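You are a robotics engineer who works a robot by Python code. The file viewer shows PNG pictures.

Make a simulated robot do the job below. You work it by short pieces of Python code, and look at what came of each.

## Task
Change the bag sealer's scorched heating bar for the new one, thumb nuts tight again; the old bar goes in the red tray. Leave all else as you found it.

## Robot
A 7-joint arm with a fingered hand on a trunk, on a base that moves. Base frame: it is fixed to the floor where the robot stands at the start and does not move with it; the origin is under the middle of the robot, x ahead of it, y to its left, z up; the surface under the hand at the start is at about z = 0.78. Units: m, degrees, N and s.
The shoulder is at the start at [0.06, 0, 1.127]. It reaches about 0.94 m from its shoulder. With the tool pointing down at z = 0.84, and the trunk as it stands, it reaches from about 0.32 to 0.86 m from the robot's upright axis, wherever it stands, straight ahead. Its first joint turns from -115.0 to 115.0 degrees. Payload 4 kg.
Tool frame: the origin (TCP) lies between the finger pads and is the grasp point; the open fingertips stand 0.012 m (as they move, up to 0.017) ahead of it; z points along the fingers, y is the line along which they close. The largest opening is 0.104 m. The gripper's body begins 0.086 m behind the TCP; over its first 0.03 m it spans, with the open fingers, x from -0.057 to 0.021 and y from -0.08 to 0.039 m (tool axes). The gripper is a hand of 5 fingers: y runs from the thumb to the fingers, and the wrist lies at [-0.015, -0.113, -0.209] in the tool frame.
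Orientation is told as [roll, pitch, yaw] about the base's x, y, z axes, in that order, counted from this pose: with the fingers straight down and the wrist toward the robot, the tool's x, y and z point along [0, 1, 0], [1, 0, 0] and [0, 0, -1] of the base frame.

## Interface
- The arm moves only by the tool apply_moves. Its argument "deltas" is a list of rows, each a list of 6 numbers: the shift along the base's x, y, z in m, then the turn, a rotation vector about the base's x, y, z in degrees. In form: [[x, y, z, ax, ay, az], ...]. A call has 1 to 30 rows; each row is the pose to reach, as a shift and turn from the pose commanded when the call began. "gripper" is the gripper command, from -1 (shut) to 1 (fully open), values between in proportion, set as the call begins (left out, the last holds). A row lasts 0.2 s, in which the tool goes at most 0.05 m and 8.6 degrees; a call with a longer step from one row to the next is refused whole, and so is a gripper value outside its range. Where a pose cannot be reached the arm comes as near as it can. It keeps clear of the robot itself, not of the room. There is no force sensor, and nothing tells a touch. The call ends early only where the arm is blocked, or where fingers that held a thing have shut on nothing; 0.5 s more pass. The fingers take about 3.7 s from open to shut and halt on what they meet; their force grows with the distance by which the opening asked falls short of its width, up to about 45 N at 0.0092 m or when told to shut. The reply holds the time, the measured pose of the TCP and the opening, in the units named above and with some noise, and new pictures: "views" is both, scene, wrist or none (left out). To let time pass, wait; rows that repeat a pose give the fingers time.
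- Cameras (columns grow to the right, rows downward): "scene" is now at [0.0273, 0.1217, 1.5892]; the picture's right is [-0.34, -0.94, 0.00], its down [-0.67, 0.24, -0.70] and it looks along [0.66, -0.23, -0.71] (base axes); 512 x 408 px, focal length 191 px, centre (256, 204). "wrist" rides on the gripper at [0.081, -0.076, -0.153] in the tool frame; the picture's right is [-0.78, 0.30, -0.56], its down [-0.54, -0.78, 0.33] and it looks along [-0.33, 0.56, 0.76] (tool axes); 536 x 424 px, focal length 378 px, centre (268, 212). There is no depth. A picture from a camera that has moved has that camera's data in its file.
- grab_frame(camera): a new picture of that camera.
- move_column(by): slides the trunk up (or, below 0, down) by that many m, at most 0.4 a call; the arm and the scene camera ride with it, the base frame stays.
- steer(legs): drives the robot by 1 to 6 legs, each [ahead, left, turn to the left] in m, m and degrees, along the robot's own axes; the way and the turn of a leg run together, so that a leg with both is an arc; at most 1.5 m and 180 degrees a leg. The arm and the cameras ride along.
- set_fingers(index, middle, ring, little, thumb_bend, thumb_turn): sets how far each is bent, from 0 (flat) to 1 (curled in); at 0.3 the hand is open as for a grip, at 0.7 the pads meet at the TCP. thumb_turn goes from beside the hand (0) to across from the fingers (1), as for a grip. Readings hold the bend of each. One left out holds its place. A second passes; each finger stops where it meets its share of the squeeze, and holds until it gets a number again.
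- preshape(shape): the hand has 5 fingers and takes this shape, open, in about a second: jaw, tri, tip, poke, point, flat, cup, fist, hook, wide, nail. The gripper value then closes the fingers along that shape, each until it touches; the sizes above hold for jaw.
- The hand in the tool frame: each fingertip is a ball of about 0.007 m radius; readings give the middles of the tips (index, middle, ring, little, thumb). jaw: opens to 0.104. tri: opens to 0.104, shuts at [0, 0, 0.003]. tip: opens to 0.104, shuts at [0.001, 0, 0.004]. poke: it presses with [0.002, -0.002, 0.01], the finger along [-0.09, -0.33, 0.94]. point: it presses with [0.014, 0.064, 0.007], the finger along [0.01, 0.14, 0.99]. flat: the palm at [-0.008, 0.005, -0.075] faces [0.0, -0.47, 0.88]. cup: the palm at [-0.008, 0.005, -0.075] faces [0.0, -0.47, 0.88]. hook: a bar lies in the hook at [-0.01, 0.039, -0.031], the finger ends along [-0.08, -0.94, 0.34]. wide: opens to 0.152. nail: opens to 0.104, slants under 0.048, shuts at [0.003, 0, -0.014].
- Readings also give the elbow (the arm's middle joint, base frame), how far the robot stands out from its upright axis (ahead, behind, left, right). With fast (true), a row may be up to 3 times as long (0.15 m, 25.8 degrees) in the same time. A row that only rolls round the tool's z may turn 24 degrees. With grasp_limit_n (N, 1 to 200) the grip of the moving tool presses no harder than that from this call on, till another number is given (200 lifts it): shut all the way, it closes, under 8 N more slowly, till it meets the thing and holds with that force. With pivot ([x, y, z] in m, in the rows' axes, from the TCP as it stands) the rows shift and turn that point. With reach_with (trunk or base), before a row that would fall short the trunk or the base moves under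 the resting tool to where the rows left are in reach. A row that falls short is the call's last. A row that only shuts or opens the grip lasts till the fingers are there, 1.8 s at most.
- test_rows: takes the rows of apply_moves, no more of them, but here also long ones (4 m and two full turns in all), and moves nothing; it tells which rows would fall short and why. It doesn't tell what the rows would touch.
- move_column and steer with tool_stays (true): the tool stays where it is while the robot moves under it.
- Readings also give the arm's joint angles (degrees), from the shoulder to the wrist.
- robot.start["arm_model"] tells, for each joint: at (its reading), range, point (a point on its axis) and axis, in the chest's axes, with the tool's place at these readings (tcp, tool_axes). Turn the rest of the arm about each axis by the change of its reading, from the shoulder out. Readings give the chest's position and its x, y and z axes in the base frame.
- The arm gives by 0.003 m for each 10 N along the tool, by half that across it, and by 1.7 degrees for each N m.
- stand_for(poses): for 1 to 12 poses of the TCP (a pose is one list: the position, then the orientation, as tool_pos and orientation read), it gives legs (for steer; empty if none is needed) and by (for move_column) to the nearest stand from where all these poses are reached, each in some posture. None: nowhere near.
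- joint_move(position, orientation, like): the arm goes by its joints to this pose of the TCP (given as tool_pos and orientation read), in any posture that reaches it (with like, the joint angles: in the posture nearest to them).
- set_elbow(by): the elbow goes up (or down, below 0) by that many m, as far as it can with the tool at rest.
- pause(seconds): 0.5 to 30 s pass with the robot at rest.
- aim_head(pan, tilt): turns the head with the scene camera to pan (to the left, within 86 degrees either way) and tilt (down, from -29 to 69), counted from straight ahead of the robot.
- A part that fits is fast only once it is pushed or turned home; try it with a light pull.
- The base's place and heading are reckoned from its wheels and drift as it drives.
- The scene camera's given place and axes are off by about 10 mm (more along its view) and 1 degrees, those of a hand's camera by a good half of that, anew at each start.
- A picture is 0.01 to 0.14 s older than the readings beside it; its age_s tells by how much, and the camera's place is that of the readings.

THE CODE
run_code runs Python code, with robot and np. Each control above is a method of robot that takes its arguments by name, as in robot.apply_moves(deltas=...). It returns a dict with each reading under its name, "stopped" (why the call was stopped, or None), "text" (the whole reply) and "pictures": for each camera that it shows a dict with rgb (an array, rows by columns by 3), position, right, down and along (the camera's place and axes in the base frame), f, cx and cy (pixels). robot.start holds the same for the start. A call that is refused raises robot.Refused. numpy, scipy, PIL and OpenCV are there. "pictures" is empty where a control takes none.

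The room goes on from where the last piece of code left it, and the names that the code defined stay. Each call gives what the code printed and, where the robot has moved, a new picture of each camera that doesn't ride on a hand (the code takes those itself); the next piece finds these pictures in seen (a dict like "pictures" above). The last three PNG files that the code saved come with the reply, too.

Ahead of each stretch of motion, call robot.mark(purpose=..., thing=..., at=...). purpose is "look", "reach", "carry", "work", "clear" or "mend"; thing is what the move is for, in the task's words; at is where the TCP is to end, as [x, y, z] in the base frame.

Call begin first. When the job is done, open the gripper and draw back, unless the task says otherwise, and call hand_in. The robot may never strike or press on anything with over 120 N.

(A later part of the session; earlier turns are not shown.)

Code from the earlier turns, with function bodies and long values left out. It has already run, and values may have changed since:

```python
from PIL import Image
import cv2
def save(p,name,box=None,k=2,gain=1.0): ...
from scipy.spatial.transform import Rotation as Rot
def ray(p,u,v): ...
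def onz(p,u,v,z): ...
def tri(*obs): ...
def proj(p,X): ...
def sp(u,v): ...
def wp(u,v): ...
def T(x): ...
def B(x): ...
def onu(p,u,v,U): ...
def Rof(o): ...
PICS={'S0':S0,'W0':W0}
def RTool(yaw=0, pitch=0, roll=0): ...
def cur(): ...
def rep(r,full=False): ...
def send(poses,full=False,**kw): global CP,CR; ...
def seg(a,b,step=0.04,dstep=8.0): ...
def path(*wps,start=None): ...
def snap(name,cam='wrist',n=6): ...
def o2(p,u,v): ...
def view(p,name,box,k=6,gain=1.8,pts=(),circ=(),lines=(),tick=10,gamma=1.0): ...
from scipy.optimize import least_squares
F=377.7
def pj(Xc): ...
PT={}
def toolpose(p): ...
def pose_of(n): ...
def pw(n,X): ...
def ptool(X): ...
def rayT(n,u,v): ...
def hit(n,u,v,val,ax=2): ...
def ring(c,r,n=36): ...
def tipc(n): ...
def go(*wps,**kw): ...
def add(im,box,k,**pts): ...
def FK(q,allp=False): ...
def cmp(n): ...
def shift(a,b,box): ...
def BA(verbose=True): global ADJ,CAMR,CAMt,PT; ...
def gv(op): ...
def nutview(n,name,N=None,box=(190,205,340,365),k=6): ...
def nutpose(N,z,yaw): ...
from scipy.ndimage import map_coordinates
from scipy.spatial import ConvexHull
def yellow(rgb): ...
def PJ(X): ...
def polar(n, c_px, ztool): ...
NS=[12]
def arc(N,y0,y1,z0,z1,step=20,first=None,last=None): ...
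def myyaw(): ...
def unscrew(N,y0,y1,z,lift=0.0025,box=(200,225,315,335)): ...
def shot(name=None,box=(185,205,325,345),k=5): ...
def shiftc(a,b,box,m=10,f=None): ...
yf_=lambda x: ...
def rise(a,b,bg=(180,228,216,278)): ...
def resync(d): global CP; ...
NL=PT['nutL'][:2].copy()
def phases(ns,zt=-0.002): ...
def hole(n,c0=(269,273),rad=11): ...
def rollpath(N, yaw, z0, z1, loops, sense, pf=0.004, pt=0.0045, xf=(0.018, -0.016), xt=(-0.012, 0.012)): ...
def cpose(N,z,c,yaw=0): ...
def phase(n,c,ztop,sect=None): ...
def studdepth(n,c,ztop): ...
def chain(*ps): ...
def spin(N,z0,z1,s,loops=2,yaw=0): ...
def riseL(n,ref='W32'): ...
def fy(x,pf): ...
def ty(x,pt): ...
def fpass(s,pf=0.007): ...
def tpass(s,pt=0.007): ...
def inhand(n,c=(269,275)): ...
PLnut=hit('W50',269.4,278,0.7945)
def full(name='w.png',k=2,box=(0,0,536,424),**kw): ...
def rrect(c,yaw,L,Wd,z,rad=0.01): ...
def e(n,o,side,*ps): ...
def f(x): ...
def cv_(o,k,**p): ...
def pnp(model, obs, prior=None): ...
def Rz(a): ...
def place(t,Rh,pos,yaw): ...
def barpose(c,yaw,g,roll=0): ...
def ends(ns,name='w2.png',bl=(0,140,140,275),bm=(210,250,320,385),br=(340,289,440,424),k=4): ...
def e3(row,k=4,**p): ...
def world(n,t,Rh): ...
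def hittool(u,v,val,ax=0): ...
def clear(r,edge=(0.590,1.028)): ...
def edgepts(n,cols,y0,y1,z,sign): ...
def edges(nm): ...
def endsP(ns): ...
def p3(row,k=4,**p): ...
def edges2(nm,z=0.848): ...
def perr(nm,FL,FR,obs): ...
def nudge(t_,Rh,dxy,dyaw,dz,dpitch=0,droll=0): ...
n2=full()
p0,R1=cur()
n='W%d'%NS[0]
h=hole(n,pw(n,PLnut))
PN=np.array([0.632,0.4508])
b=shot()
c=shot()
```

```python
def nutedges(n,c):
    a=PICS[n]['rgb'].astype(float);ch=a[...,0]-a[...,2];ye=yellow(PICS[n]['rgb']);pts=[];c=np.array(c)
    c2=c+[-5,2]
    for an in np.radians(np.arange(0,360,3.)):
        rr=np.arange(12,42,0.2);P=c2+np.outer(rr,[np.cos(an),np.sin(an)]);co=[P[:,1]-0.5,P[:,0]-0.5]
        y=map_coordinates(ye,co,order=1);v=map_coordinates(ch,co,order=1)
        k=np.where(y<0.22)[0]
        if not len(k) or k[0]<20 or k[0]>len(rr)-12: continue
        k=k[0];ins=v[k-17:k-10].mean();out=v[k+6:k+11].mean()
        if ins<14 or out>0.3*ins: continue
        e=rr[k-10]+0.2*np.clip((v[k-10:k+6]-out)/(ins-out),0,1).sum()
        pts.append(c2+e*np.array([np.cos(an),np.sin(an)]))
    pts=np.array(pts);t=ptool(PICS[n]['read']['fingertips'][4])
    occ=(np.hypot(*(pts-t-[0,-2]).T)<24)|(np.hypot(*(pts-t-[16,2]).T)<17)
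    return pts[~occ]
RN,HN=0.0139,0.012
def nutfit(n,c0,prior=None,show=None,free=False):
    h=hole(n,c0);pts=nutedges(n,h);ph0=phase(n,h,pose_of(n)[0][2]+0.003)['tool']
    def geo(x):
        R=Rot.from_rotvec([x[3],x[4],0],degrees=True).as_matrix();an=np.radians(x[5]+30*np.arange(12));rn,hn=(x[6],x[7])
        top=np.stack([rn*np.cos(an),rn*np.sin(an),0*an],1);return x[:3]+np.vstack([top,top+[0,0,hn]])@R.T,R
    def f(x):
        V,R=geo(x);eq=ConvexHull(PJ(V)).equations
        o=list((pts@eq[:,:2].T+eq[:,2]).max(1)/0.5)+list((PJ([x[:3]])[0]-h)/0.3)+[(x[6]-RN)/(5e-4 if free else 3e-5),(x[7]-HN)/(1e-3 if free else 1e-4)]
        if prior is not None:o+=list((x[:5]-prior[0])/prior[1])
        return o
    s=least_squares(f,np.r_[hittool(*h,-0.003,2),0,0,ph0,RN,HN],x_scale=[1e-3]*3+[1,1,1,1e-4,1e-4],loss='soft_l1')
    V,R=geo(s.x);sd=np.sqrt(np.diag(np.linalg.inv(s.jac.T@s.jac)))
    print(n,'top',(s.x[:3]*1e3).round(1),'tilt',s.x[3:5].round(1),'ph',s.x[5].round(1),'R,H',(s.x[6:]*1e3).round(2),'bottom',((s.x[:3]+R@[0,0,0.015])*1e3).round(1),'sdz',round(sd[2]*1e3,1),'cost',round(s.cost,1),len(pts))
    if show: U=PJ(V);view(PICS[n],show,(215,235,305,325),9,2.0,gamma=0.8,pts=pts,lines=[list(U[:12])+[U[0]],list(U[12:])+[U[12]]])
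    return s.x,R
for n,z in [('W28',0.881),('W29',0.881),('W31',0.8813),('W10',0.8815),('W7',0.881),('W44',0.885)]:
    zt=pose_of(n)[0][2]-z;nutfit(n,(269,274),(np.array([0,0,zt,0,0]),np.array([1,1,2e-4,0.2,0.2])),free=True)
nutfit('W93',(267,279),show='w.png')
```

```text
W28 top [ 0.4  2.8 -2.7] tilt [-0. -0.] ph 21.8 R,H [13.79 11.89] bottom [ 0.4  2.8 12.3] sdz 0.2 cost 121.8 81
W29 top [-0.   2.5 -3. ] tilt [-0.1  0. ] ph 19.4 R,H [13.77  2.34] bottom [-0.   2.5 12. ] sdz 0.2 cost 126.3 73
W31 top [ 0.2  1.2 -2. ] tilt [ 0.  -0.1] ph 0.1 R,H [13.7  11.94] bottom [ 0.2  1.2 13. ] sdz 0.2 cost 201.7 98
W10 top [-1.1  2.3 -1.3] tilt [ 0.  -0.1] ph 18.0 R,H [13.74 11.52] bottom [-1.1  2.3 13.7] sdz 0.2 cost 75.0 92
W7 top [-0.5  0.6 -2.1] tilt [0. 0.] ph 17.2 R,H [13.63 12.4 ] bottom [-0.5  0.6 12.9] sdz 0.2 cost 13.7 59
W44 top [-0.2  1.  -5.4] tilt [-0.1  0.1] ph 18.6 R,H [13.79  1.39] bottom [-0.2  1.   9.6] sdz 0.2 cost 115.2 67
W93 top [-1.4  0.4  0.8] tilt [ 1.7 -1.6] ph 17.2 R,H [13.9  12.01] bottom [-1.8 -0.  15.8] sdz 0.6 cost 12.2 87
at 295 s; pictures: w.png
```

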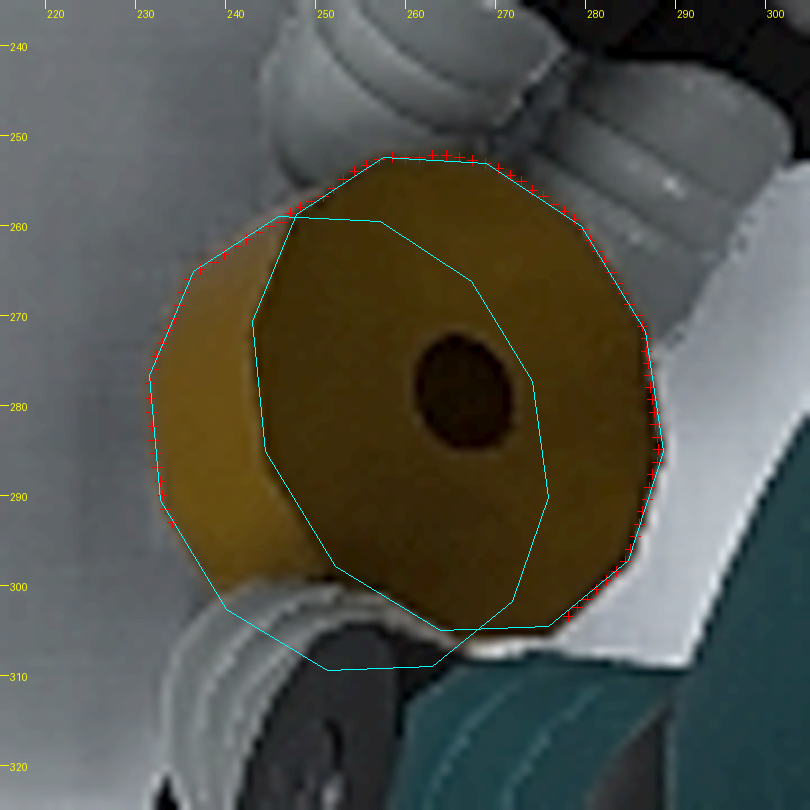

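```python
import inspect
RN=0.0137
n=full()
print(nutfit(n,(267,278),show='fit.png'))
print(PT, cur())
```

```text
W94 read [ 0.1622 -0.2233  0.2   ] cam [-0.2046  0.5241 -1.8   ] fk [-0.4234 -0.8454  0.0952] adj [-0.2054 -0.452  -0.7988]
W94 top [-0.4 -0.5 -1.2] tilt [ 1.9 -1.5] ph 16.9 R,H [13.7 12. ] bottom [-0.8 -1.  13.8] sdz 0.6 cost 13.3 87
(array([-0.0004, -0.0005, -0.0012,  1.9376, -1.54  , 16.9161,  0.0137,
        0.012 ]), array([[ 0.9996, -0.0005, -0.0269],
       [-0.0005,  0.9994, -0.0338],
       [ 0.0269,  0.0338,  0.9991]]))
{'nutR': array([0.7456, 0.1823, 0.8811]), 'nutL': array([0.754 , 0.3923, 0.881 ]), 'holeL': array([0.6991, 0.1041, 0.803 ]), 'plFR': array([0.7241, 0.1663, 0.8656]), 'plBR': array([0.7654, 0.1643, 0.8652]), 'wFR': array([0.7364, 0.2118, 0.8656]), 'wBR': array([0.7573, 0.2109, 0.866 ]), 'plFL': array([0.7341, 0.41  , 0.8655]), 'wFL': array([0.742 , 0.3636, 0.8661]), 'brk': array([0.7327, 0.4395, 0.8507]), 'rdgE': array([0.7472, 0.2134, 0.8709]), 'rdgS': array([0.7518, 0.2195, 0.8724]), 'hoFL': array([0.665 , 0.0745, 0.7791]), 'hoBL': array([0.7337, 0.0734, 0.779 ]), 'brkT': array([0.7336, 0.4397, 0.9102]), 'brkLT': array([0.7348, 0.475 , 0.9108]), 'brkLB': array([0.7344, 0.4753, 0.8507]), 'plBL': array([0.776 , 0.4077, 0.8651])} (array([0.6314, 0.4508, 0.804 ]), array([[-0.5  ,  0.866,  0.   ],
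       [ 0.866,  0.5  ,  0.   ],
       [ 0.   ,  0.   , -1.   ]]))
at 295 s; pictures: w.png, fit.png
```

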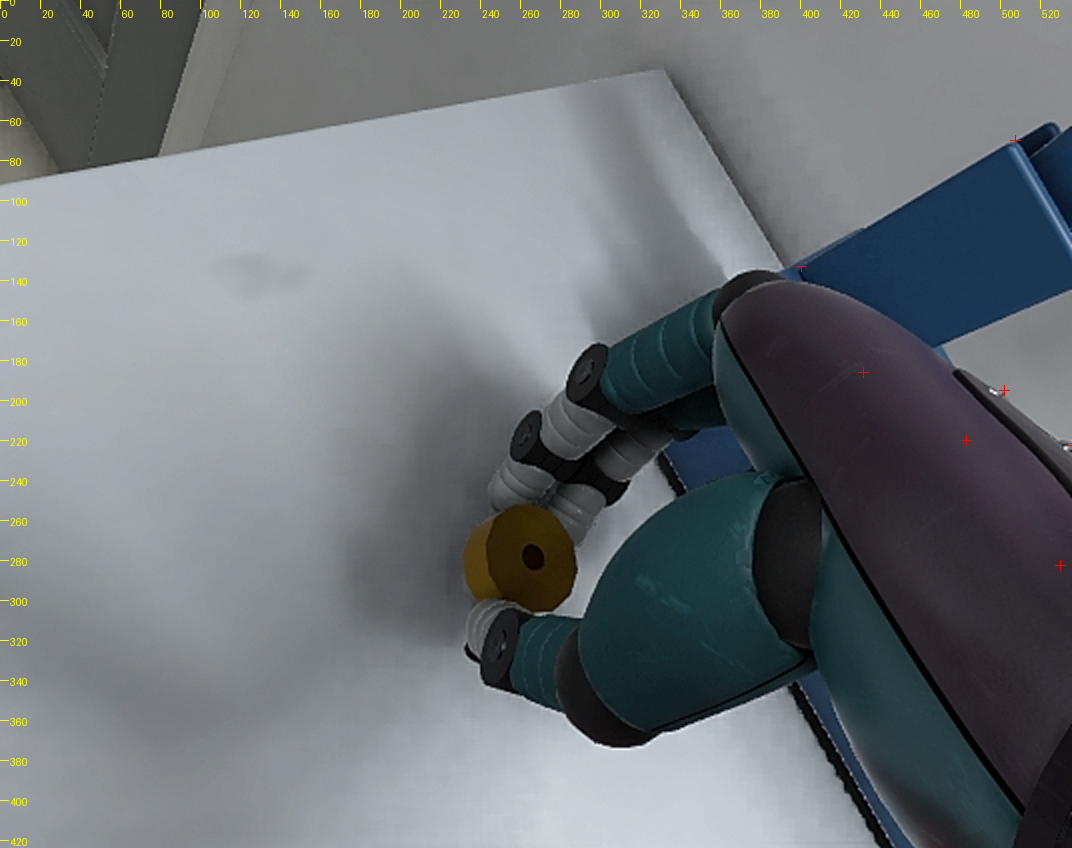

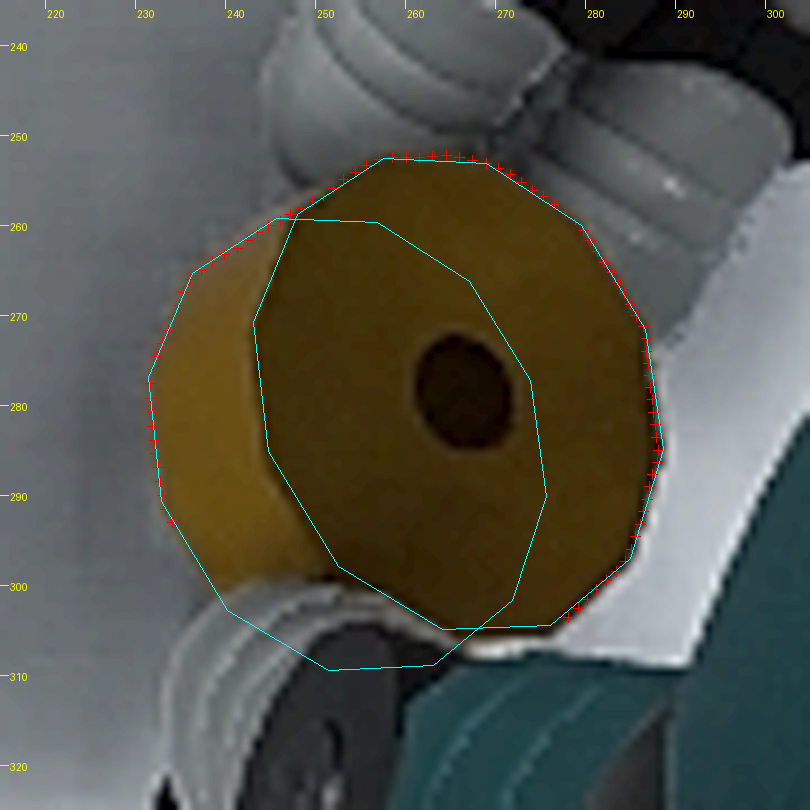

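```python
p=snap('S20','scene');save(p,'s.png',None,2,1.2)
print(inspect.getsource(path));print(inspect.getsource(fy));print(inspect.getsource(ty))
view(PICS['W47'],'w47.png',(0,0,536,424),2,1.7,gamma=0.85,tick=20)
print([ (k,PICS[k]['cmd'][0].round(3)) for k in PICS if k.startswith('W') and 'cmd' in PICS[k] and int(k[1:])>44])
```

```text
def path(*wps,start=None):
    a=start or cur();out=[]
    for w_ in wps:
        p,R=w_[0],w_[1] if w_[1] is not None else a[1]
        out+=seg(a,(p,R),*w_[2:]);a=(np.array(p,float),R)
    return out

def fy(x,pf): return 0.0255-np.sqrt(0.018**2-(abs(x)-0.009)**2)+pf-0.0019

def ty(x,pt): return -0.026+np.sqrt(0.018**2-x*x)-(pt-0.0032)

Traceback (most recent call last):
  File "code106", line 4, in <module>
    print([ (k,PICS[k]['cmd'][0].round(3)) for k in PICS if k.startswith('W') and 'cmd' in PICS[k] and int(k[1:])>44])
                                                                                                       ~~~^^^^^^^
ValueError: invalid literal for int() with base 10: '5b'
at 295 s; pictures: s.png, w47.png
```

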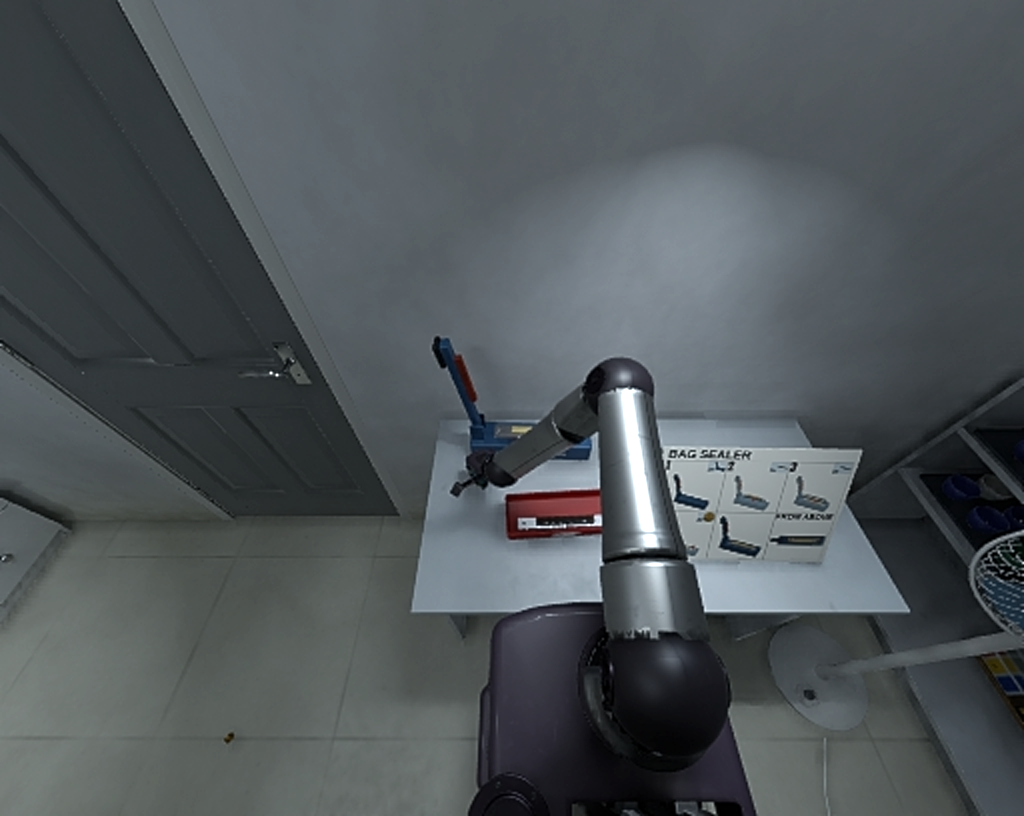

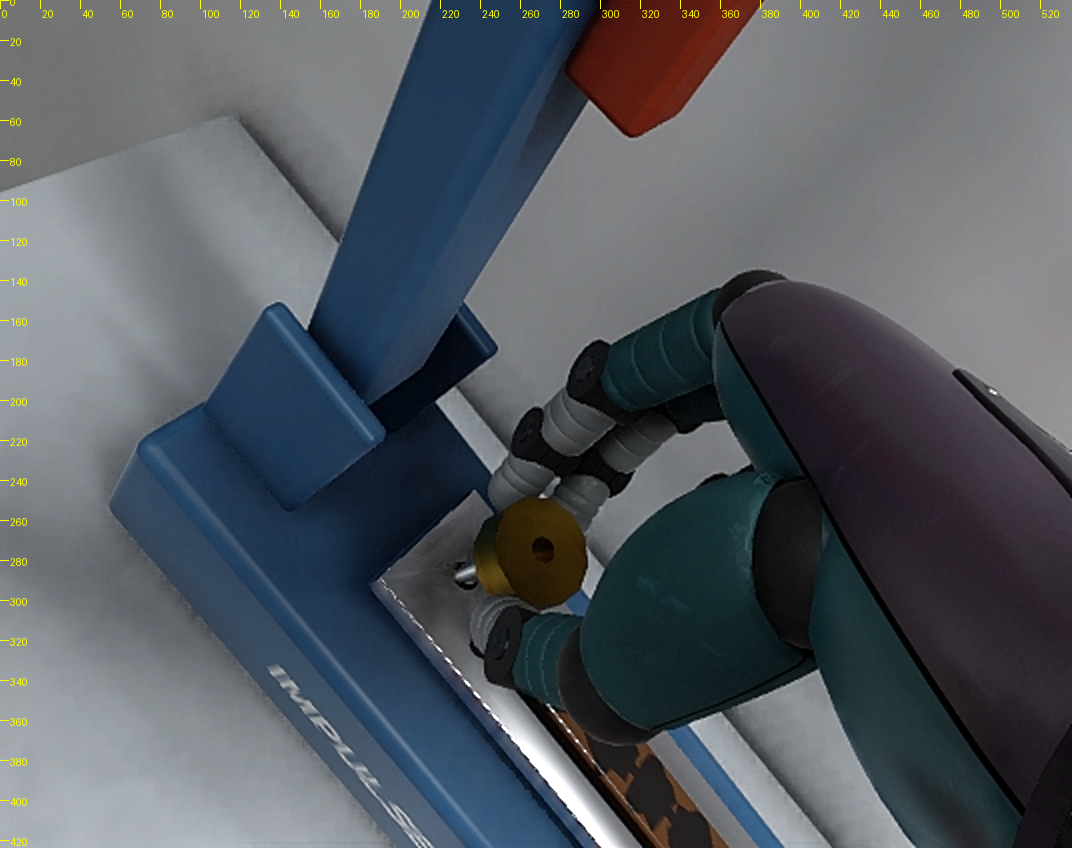

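```python
G=np.array([-0.0006,-0.0006,0]);NL=np.array([0.7537,0.3922])
pe,Re=nutpose(NL,0.903,30)
robot.mark(purpose='carry',thing='left thumb nut',at=list(B([pe[0],pe[1],0.884])))
ps=path(((0.634,0.447,0.82),Re,0.008),((0.648,0.428,0.865),Re,0.014),((0.672,0.405,0.897),Re,0.016),((0.70,0.395,0.907),Re,0.016),((0.74,pe[1],0.906),Re,0.014),(pe,Re,0.006))
print(len(ps))
r=send(ps,full=True)
n=full();print(nutfit(n,(267,278)))
view(PICS[n],'w2.png',(180,235,310,325),8,2.0,gamma=0.8,pts=[pw(n,[*NL,z]) for z in (0.8655,0.87,0.875,0.881)]+[pw(n,PT[k]) for k in ('plFL','plBL')]);
```

```text
18
t 299.1 stopped None posT [0.7522 0.3941 0.9021] rpyT [-0.2  0.3 29.8] open 0.0194 cmdT [0.7539 0.393  0.903 ]
  bend [0.63, 0.64, 1.0, 1.0, 0.61, 1.0] tips [[0.0095, 0.0149, 0.0039], [-0.009, 0.0148, 0.0051], [-0.0247, -0.0052, -0.0662], [-0.0363, -0.0059, -0.0718], [0.0001, -0.0195, 0.003]]
  q [-1.9, 69.1, 16.3, 77.6, 60.5, 0.5, -87.3] elbowT [0.4755 0.2231 1.3918] base [0.1634, 0.1718, -20.5] chest [0.16, 0.1715, 1.2692]
W95 read [-1.7568  1.1038 -0.9   ] cam [-0.4063  1.5185 -0.7   ] fk [-1.7764 -0.4194  0.2843] adj [-1.2833  0.7622 -0.8226]
W95 top [-0.8 -0.1 -0.3] tilt [ 2.  -4.9] ph 16.1 R,H [13.7  12.04] bottom [-2.1 -0.7 14.6] sdz 0.7 cost 133.0 83
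(array([-0.0008, -0.0001, -0.0003,  2.0411, -4.8674, 16.0819,  0.0137,
        0.012 ]), array([[ 0.9964, -0.0015, -0.0848],
       [-0.0015,  0.9994, -0.0356],
       [ 0.0848,  0.0356,  0.9958]]))
at 299 s; pictures: scene, w.png, w2.png
```

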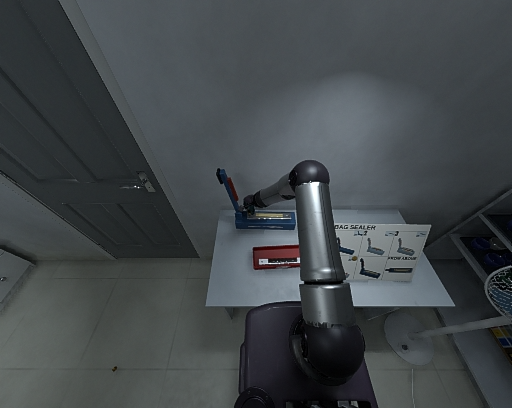

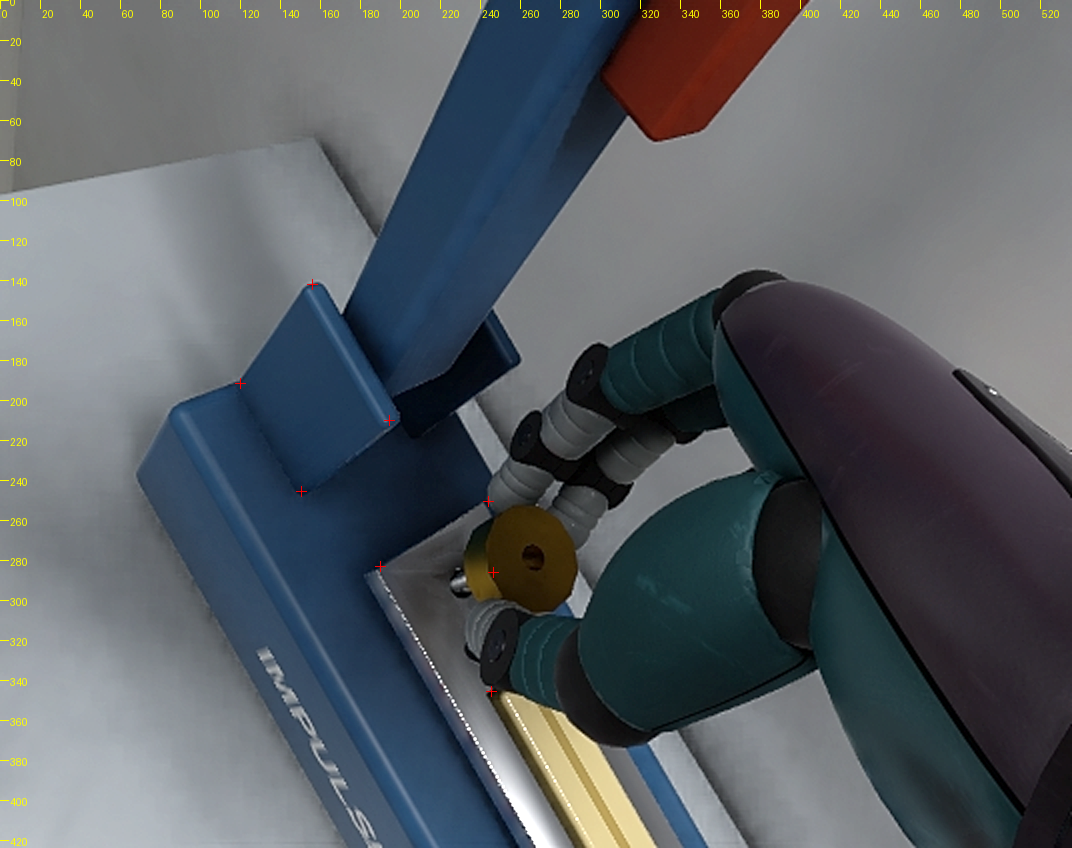

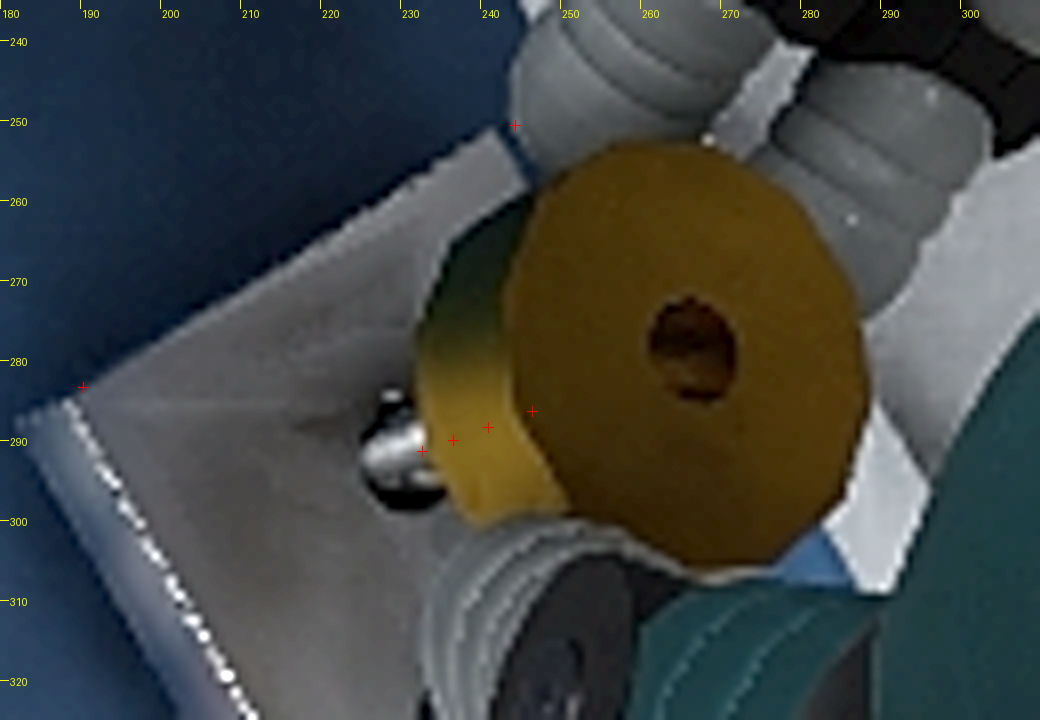

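```python
a=view(PICS['W47'],None,(210,270,260,310),14,2.0,gamma=0.8,pts=[pw('W47',[*NL,z]) for z in (0.8655,0.87,0.875,0.881)],tick=5)
b=view(PICS['W95'],None,(210,270,260,310),14,2.0,gamma=0.8,pts=[pw('W95',[*NL,z]) for z in (0.8655,0.87,0.875,0.881)],tick=5)
im=Image.new('RGB',(1400,560));im.paste(a,(0,0));im.paste(b,(700,0));im.save('c.png')
cmp('W47');print(nutfit('W47',(271,275))[0])
a=view(PICS['W47'],None,(40,120,280,320),3,2.0,gamma=0.8,pts=[pw('W47',PT[k]) for k in PT],tick=20)
b=view(PICS['W95'],None,(40,120,280,320),3,2.0,gamma=0.8,pts=[pw('W95',PT[k]) for k in PT],tick=20)
im=Image.new('RGB',(1440,600));im.paste(a,(0,0));im.paste(b,(720,0));im.save('d.png')
print([ (k,tuple(PICS[k]['cmd'][0].round(3).tolist())) for k in PICS if k.startswith('W') and 'cmd' in PICS[k] and k[1:].isdigit() and int(k[1:])>44])
```

```text
W47 read [-0.7382 -0.0355  0.8   ] cam [-0.3878 -0.1209  0.3   ] fk [-1.0248 -0.9796  2.5106] adj [-0.8138 -0.2498  0.4444]
W47 top [-0.9  1.  -4.2] tilt [-0.2 -1.9] ph 19.3 R,H [13.7  11.98] bottom [-1.4  1.1 10.8] sdz 0.6 cost 17.0 74
[-0.0009  0.001  -0.0042 -0.2175 -1.8729 19.2986  0.0137  0.012 ]
[('W45', (0.752, 0.392, 0.884)), ('W46', (0.752, 0.392, 0.891)), ('W47', (0.752, 0.392, 0.9)), ('W48', (0.633, 0.45, 0.797)), ('W49', (0.633, 0.45, 0.791)), ('W50', (0.633, 0.45, 0.792)), ('W51', (0.75, 0.287, 0.89)), ('W52', (0.749, 0.288, 0.864)), ('W53', (0.749, 0.288, 0.873)), ('W54', (0.749, 0.288, 0.9)), ('W55', (0.565, 0.364, 0.832)), ('W56', (0.564, 0.364, 0.824)), ('W57', (0.564, 0.364, 0.825)), ('W58', (0.749, 0.287, 0.892)), ('W59', (0.749, 0.287, 0.892)), ('W60', (0.771, 0.289, 0.877)), ('W61', (0.767, 0.289, 0.857)), ('W62', (0.767, 0.289, 0.855)), ('W63', (0.767, 0.289, 0.864)), ('W64', (0.767, 0.288, 0.879)), ('W65', (0.768, 0.288,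 0.908)), ('W66', (0.537, 0.23, 0.818)), ('W67', (0.536, 0.23, 0.795)), ('W68', (0.538, 0.23, 0.85)), ('W69', (0.721, 0.002, 0.905)), ('W70', (0.719, 0.002, 0.825)), ('W71', (0.716, -0.0, 0.804)), ('W72', (0.716, -0.0, 0.804)), ('W73', (0.719, -0.0, 0.834)), ('W74', (0.765, 0.287, 0.906)), ('W75', (0.765, 0.286, 0.899)), ('W76', (0.765, 0.286, 0.889)), ('W77', (0.766, 0.286, 0.881)), ('W78', (0.766, 0.286, 0.864)), ('W79', (0.769, 0.286, 0.899)), ('W80', (0.566, 0.364, 0.848)), ('W81', (0.566, 0.364, 0.825)), ('W82', (0.566, 0.363, 0.825)), ('W83', (0.566, 0.363, 0.85)), ('W84', (0.749, 0.287, 0.892)), ('W85', (0.75, 0.287, 0.888)), ('W86', (0.75, 0.287, 0.888)), ('W87', (0.75, 0.287, 0.875)), ('W88', (0.75, 0.287, 0.862)), ('W89', (0.75, 0.287, 0.863)), ('W90', (0.631, 0.45, 0.812)), ('W91', (0.631, 0.451, 0.79)), ('W92', (0.631, 0.451, 0.79)), ('W93', (0.631, 0.451, 0.804)), ('W94', (0.631, 0.451, 0.804)), ('W95', (0.754, 0.393, 0.903))]
at 299 s; pictures: c.png, d.png
```

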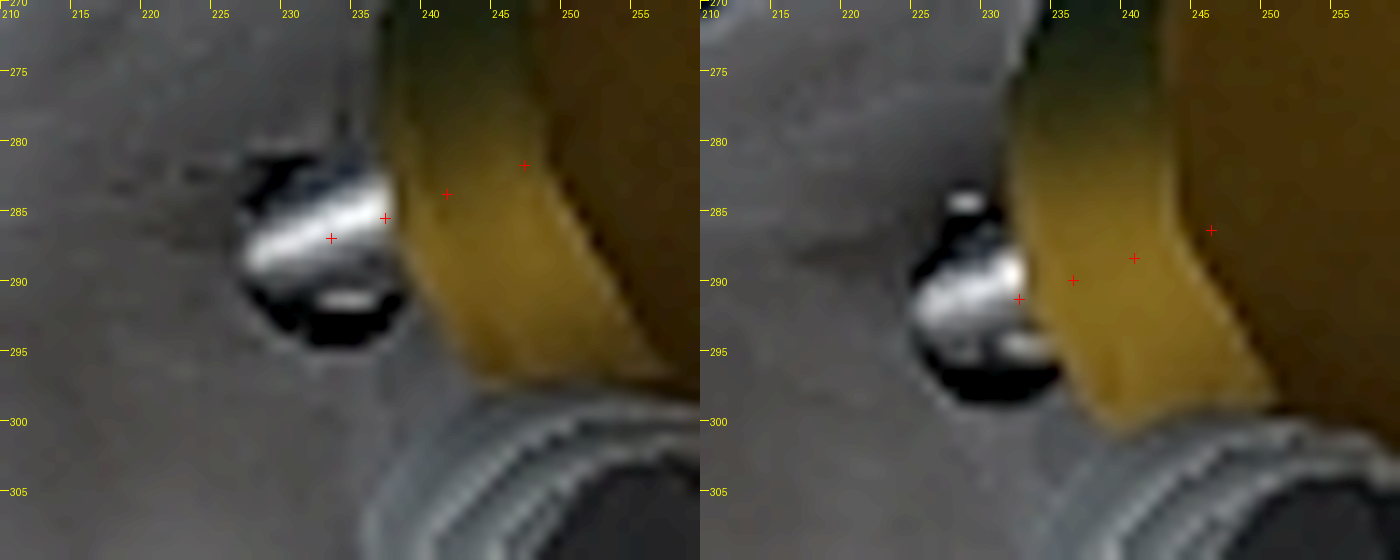

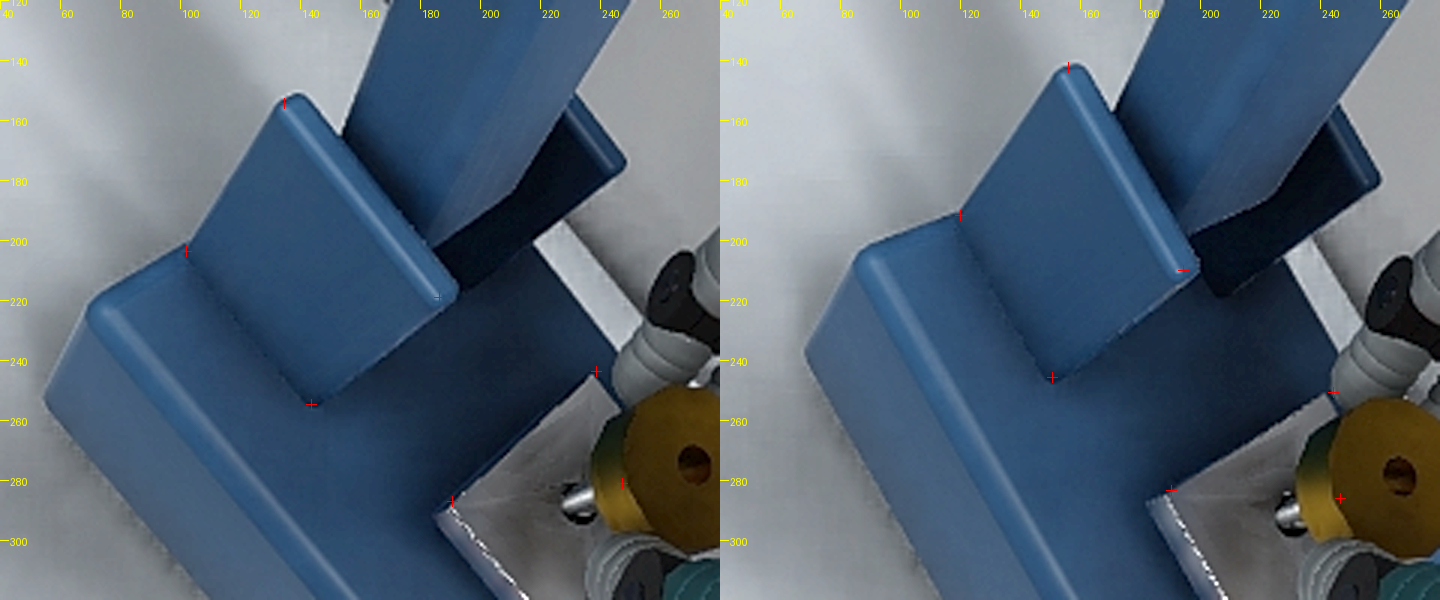

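```python
print('W47 stud',hittool(232.5,287.3,pose_of('W47')[0][2]-0.8655,2)*1e3)
print('W95 stud',hittool(230.2,290.9,pose_of('W95')[0][2]-0.8655,2)*1e3)
for n in ('W45','W46','W47','W95'):
    p,R=pose_of(n);print(n,'model stud top',R.T@(np.r_[NL,0.881]-p)*1e3,'base',R.T@(np.r_[NL,0.8655]-p)*1e3)
for n in ('W45','W46'): print(nutfit(n,(271,275))[0])
def ortho(n,z,u0,u1,v0,v1,res=0.0002):
    us=np.arange(u1,u0,-res);vs=np.arange(v1,v0,-res);U,V=np.meshgrid(us,vs,indexing='ij')
    p,R=pose_of(n);X=np.stack([U,V,U*0+z],-1);C=((X-p)@R-CAMt)@CAMR
    return cv2.remap(PICS[n]['rgb'],(268+F*C[...,0]/C[...,2]-0.5).astype(np.float32),(212+F*C[...,1]/C[...,2]-0.5).astype(np.float32),cv2.INTER_CUBIC)
A=ortho('W47',0.8507,0.69,0.83,0.37,0.51);Bq=ortho('W95',0.8507,0.69,0.83,0.37,0.51)
ga=A.mean(2);gb=Bq.mean(2);gb*=ga.mean()/gb.mean()
save(np.stack([ga,gb,gb],-1).astype(np.uint8),'o.png',None,1.5,2.5)
A=ortho('W47',0.9105,0.72,0.80,0.42,0.49,0.0001);Bq=ortho('W95',0.9105,0.72,0.80,0.42,0.49,0.0001)
ga=A.mean(2);gb=Bq.mean(2);gb*=ga.mean()/gb.mean()
save(np.stack([ga,gb,gb],-1).astype(np.uint8),'o2.png',None,1.3,2.5)
```

```text
W47 stud [ 0.0547  1.6171 34.9444]
W95 stud [-0.1417 -0.265  36.6774]
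W45 model stud top [-0.1121  1.7926  3.3197] base [-0.0487  1.8697 18.8193]
W46 model stud top [-0.2549  0.8822  9.944 ] base [-0.2597  0.8796 25.444 ]
W47 model stud top [-0.5607  2.0771 19.4395] base [-0.5679  2.1126 34.9394]
W95 model stud top [-1.8364  0.2196 21.1824] base [-1.7889  0.2798 36.6822]
W45 top [-1.1  1.5 -4.8] tilt [ 0.6 -2.2] ph 20.2 R,H [13.7  11.99] bottom [-1.7  1.3 10.2] sdz 0.7 cost 111.9 83
[-0.0011  0.0015 -0.0048  0.6071 -2.1548 20.2365  0.0137  0.012 ]
W46 top [-0.9  1.3 -4.1] tilt [ 0.4 -2.4] ph 19.4 R,H [13.7  11.99] bottom [-1.5  1.2 10.9] sdz 0.7 cost 49.5 76
[-0.0009  0.0013 -0.0041  0.4097 -2.4312 19.4144  0.0137  0.012 ]
at 299 s; pictures: o.png, o2.png
```

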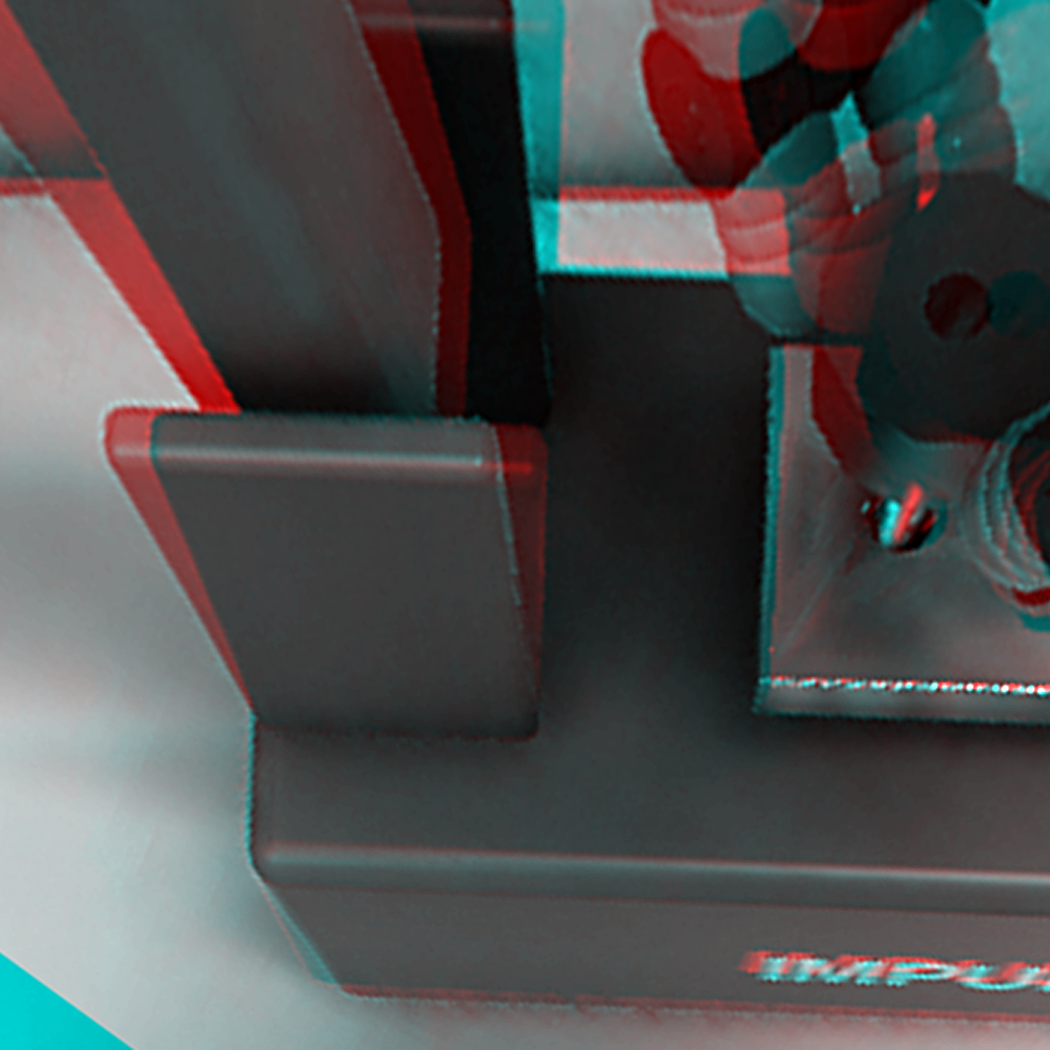

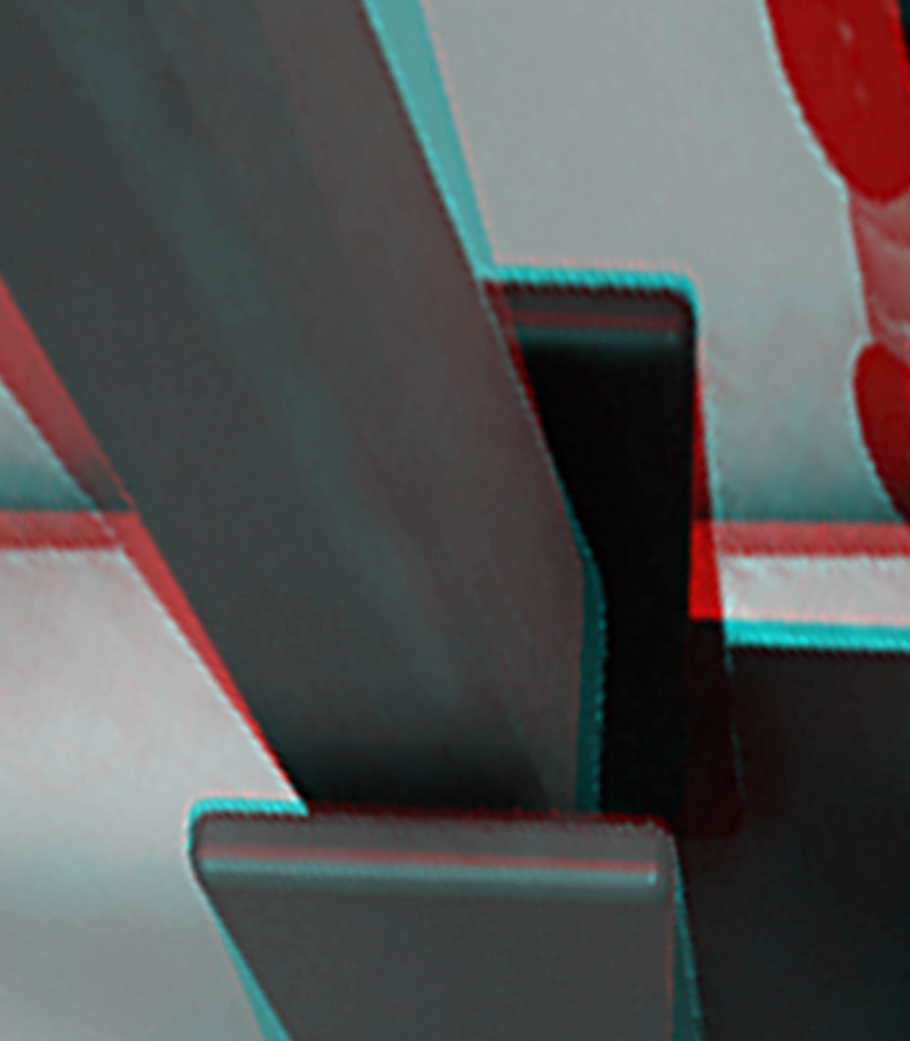

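```python
p0,R_=cur()
r=send([(np.r_[p0[:2]+[-0.0002,0.0001],z],R_) for z in (0.900,0.8975,0.8955,0.8935,0.8915,0.890)],full=True)
shot('w.png',(180,225,310,335),7);n='W%d'%NS[0];print(hole(n,(267,278)));nutfit(n,(267,278));
```

```text
t 300.6 stopped None posT [0.7536 0.393  0.8931] rpyT [-0.2  0.2 29.8] open 0.0198 cmdT [0.7537 0.3931 0.89  ]
  bend [0.63, 0.65, 1.0, 1.0, 0.61, 1.0] tips [[0.0095, 0.0149, 0.0039], [-0.0086, 0.0141, 0.0025], [-0.0247, -0.0052, -0.0662], [-0.0363, -0.0059, -0.0718], [0.0004, -0.0199, 0.0036]]
  q [-0.8, 70.9, 18.0, 76.7, 59.2, -0.6, -87.9] elbowT [0.4806 0.2171 1.3825] base [0.1634, 0.1718, -20.5] chest [0.1593, 0.1715, 1.2693]
W96 read [-0.0699 -0.1577  3.1   ] cam [-0.377   0.7179  2.9   ] fk [-0.8859 -1.1336  2.9331] adj [-0.3436 -0.3043  3.0416]
[267.2084 278.1608]
W96 top [ 0.4 -1.4 -3. ] tilt [ 1.7 -2.9] ph 18.4 R,H [13.7  12.01] bottom [-0.4 -1.8 11.9] sdz 0.6 cost 19.1 72
at 301 s; pictures: scene, w.png
```

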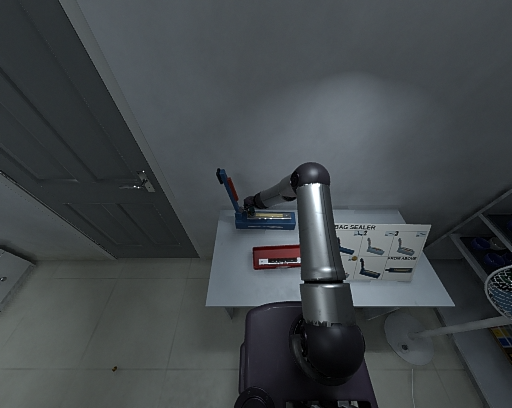

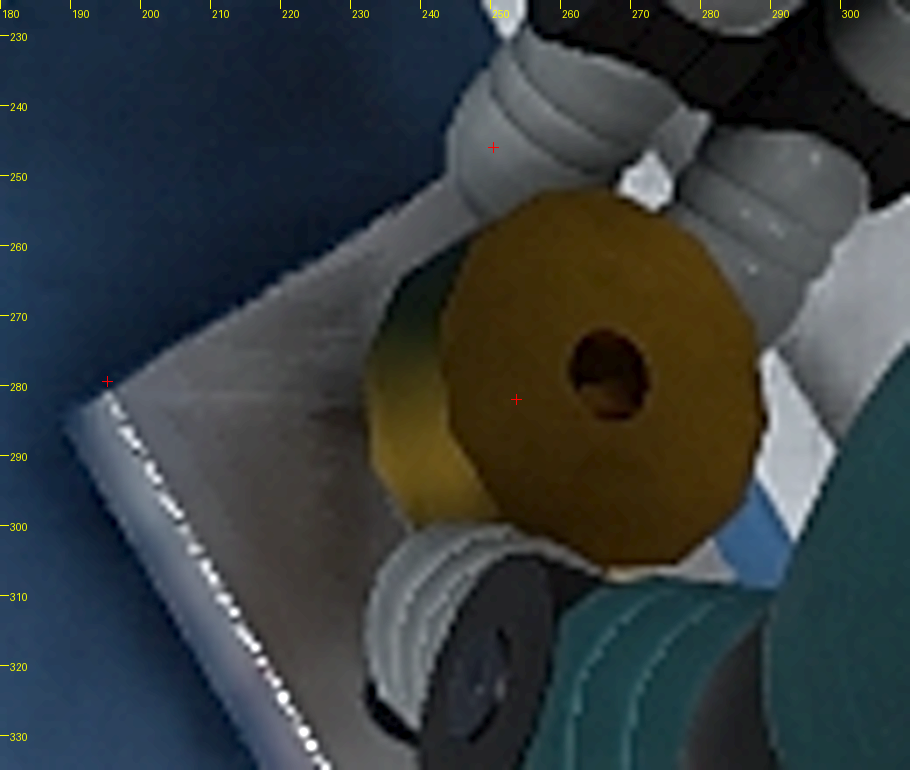

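```python
from scipy.ndimage import map_coordinates,gaussian_filter1d
def prof(n,pose,S,w=7):
    p,R=pose;f=lambda X:np.array(pj(CAMR.T@(R.T@(np.array(X)-p)-CAMt)))
    a,b=f(S[0]),f(S[1]);d=(b-a)/np.linalg.norm(b-a);nn=np.array([-d[1],d[0]])
    ts=np.linspace(0,1,max(8,int(np.linalg.norm(b-a)*2)));os_=np.arange(-w,w+0.01,0.1)
    Q=a+ts[:,None,None]*(b-a)+os_[None,:,None]*nn
    if Q.min()<1 or Q[...,0].max()>535 or Q[...,1].max()>423: return None,None,None
    g=np.sqrt(PICS[n]['rgb'].astype(float).mean(2))
    return np.gradient(gaussian_filter1d(map_coordinates(g,[Q[...,1]-0.5,Q[...,0]-0.5],order=3).mean(0),5)),(a+b)/2,nn
def align(n,ref,SEG,rp=None,init=None,sr=0.12,verbose=True,w=4,its=2):
    rp=rp or pose_of(ref);p0,R0_=init or toolpose(PICS[n]);pose=(p0,R0_);x=np.zeros(6)
    mk=lambda x:(p0+x[:3]*1e-3,Rot.from_rotvec(x[3:],degrees=True).as_matrix()@R0_)
    for it in range(its):
        obs=[]
        for k,S in SEG.items():
            t,_,_=prof(ref,rp,S,3.5);s,m,nn=prof(n,pose,S,3.5+w)
            if t is None or s is None: continue
            c=cv2.matchTemplate(s[None].astype(np.float32),t[None].astype(np.float32),cv2.TM_CCORR)[0];j=c.argmax()
            q=c[j]/np.linalg.norm(t)/np.linalg.norm(s[j:j+len(t)])
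            if q>0.75 and 0<j<len(c)-1: obs.append((k,(S[0]+S[1])/2,nn,j*0.1-w))
        f0=lambda ps,X:np.array(pj(CAMR.T@(ps[1].T@(X-ps[0])-CAMt)))
        tg=[f0(pose,X)@nn+o for k,X,nn,o in obs]
        res=lambda x:[(f0(mk(x),X)@nn-t_)/0.25 for (k,X,nn,o),t_ in zip(obs,tg)]+list(x[:3]/1.5)+list(x[3:]/sr)
        s=least_squares(res,x,loss='soft_l1');x=s.x;pose=mk(x)
    if verbose: print(n,'shift',x.round(2),'sd',np.sqrt(np.diag(np.linalg.inv(s.jac.T@s.jac)))[:3].round(2),{o[0]:round(float(r_*0.25),1) for o,r_ in zip(obs,res(x))})
    return pose
def mkseg(n,a,b,val,ax=2): return (hit(n,*a,val,ax),hit(n,*b,val,ax))
SL={'back':mkseg('W47',(221,203),(236,223),0.8495),'left':mkseg('W47',(76,216),(97,204),0.8495),
'fr1':mkseg('W47',(85,235),(130,290),0.8495),'fr2':mkseg('W47',(130,290),(200,375),0.8495),
'bt':mkseg('W47',(143,160),(184,211),0.9095),'bb':mkseg('W47',(235,156),(246,170),0.9095),
'bl':mkseg('W47',(131,157),(105,198),0.7354,0),'br':mkseg('W47',(183,224),(148,251),0.7335,0),
'lv':mkseg('W47',(158,155),(185,82),0.742,0),'rb':mkseg('W47',(243,179),(225,193),0.779,0),
'bodyL':mkseg('W47',(67,225),(56,249),0.711,0)}
view(PICS['W47'],'w.png',(30,60,300,400),3,2.0,gamma=0.8,lines=[[pw('W47',X) for X in S] for S in SL.values()],tick=20)
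for n in ('W28','W29','W32','W44','W45','W46','W95','W96'):
    ADJ[n]=align(n,'W47',SL)
for n,zt in (('W32',0.8813),('W45',None),('W46',None),('W47',None),('W95',None),('W96',0.8965)):
    h=hole(n,(269,276));p=pose_of(n)[0]
    z=zt or p[2]+(0.0042 if n!='W95' else 0.002)
    print(n,p.round(4),h.round(1),hit(n,*h,z).round(4),'per mm',((hit(n,*h,z+0.001)-hit(n,*h,z))*1e3).round(2))
print('stud foot',hit('W47',232.5,287.3,0.8655),hit('W95',230.2,290.9,0.8655))
```

```text
W28 shift [-0.32 -1.08  1.77 -0.03  0.84 -0.04] sd [0.18 0.19 0.49] {'back': -0.0, 'left': 0.2, 'fr1': 0.3, 'fr2': 0.2, 'bt': -0.1, 'br': 2.9}
W29 shift [-0.34 -1.16  1.75 -0.03  0.84 -0.05] sd [0.18 0.19 0.47] {'back': -0.0, 'left': 0.2, 'fr1': 0.2, 'fr2': 0.2, 'bt': -0.1, 'br': 3.0}
W32 shift [0.15 0.41 0.51 0.02 0.4  0.01] sd [0.33 0.16 0.54] {'back': -0.4, 'left': 1.0, 'fr1': 0.7, 'fr2': 0.5, 'bt': -0.3, 'bb': 0.2, 'br': 0.8, 'lv': 0.1, 'rb': 2.5}
W44 shift [-0.67  1.94  1.75  0.01  0.31  0.02] sd [0.17 0.58 0.32] {'back': -0.0, 'fr1': 0.0, 'fr2': 0.1, 'bt': -1.6, 'bb': 0.2, 'br': -1.4, 'rb': 0.7}
W45 shift [-0.4   1.02 -0.61  0.28 -0.03 -0.08] sd [0.21 0.14 0.35] {'back': -0.3, 'left': -0.1, 'fr1': 0.0, 'fr2': -0.1, 'bt': 0.2, 'bb': 0.1, 'bl': -1.0, 'br': 0.4, 'lv': 0.1, 'rb': -1.2, 'bodyL': 0.9}
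W46 shift [-0.8   0.33 -0.24  0.17  0.02 -0.05] sd [0.21 0.1  0.34] {'back': -0.1, 'left': -0.1, 'fr1': 0.2, 'fr2': -0.2, 'bt': 0.0, 'bb': 0.1, 'bl': -0.3, 'br': 0.3, 'lv': 0.0, 'rb': -0.3, 'bodyL': 0.2}
W95 shift [-0.   -0.11  1.04  0.19  0.01 -0.06] sd [0.22 0.13 0.35] {'back': -0.0, 'left': -0.1, 'fr1': 0.0, 'fr2': -0.2, 'bt': 0.1, 'bb': -0.0, 'bl': -0.8, 'br': 0.2, 'lv': 0.0, 'rb': -1.2, 'bodyL': 0.8}
W96 shift [-0.56  0.56  0.05  0.17 -0.02 -0.05] sd [0.23 0.13 0.34] {'back': -0.1, 'left': -0.1, 'fr1': 0.1, 'fr2': -0.2, 'bt': 0.2, 'bb': 0.0, 'bl': -0.9, 'br': 0.4, 'lv': 0.0, 'rb': -1.0, 'bodyL': 0.8}
W32 [0.7529 0.3928 0.8818] [266.6 276.5] [0.7539 0.3918 0.8813] per mm [-0.51  0.51  1.  ]
W45 [0.7517 0.3924 0.8837] [272.9 274.4] [0.7537 0.3919 0.8879] per mm [-0.73  0.19  1.  ]
W46 [0.752  0.3924 0.8907] [271.7 274.8] [0.7532 0.3919 0.8949] per mm [-0.7   0.28  1.  ]
W47 [0.7516 0.392  0.9004] [271.6 273.6] [0.7532 0.3919 0.9046] per mm [-0.68  0.31  1.  ]
W95 [0.7526 0.3937 0.9032] [266.8 278.1] [0.7519 0.3932 0.9052] per mm [-0.7   0.19  1.  ]
W96 [0.7528 0.3934 0.8931] [267.2 278.2] [0.7512 0.393  0.8965] per mm [-0.71  0.2   1.  ]
stud foot [0.753  0.3926 0.8655] [0.753  0.3932 0.8655]
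at 301 s; pictures: w.png
```

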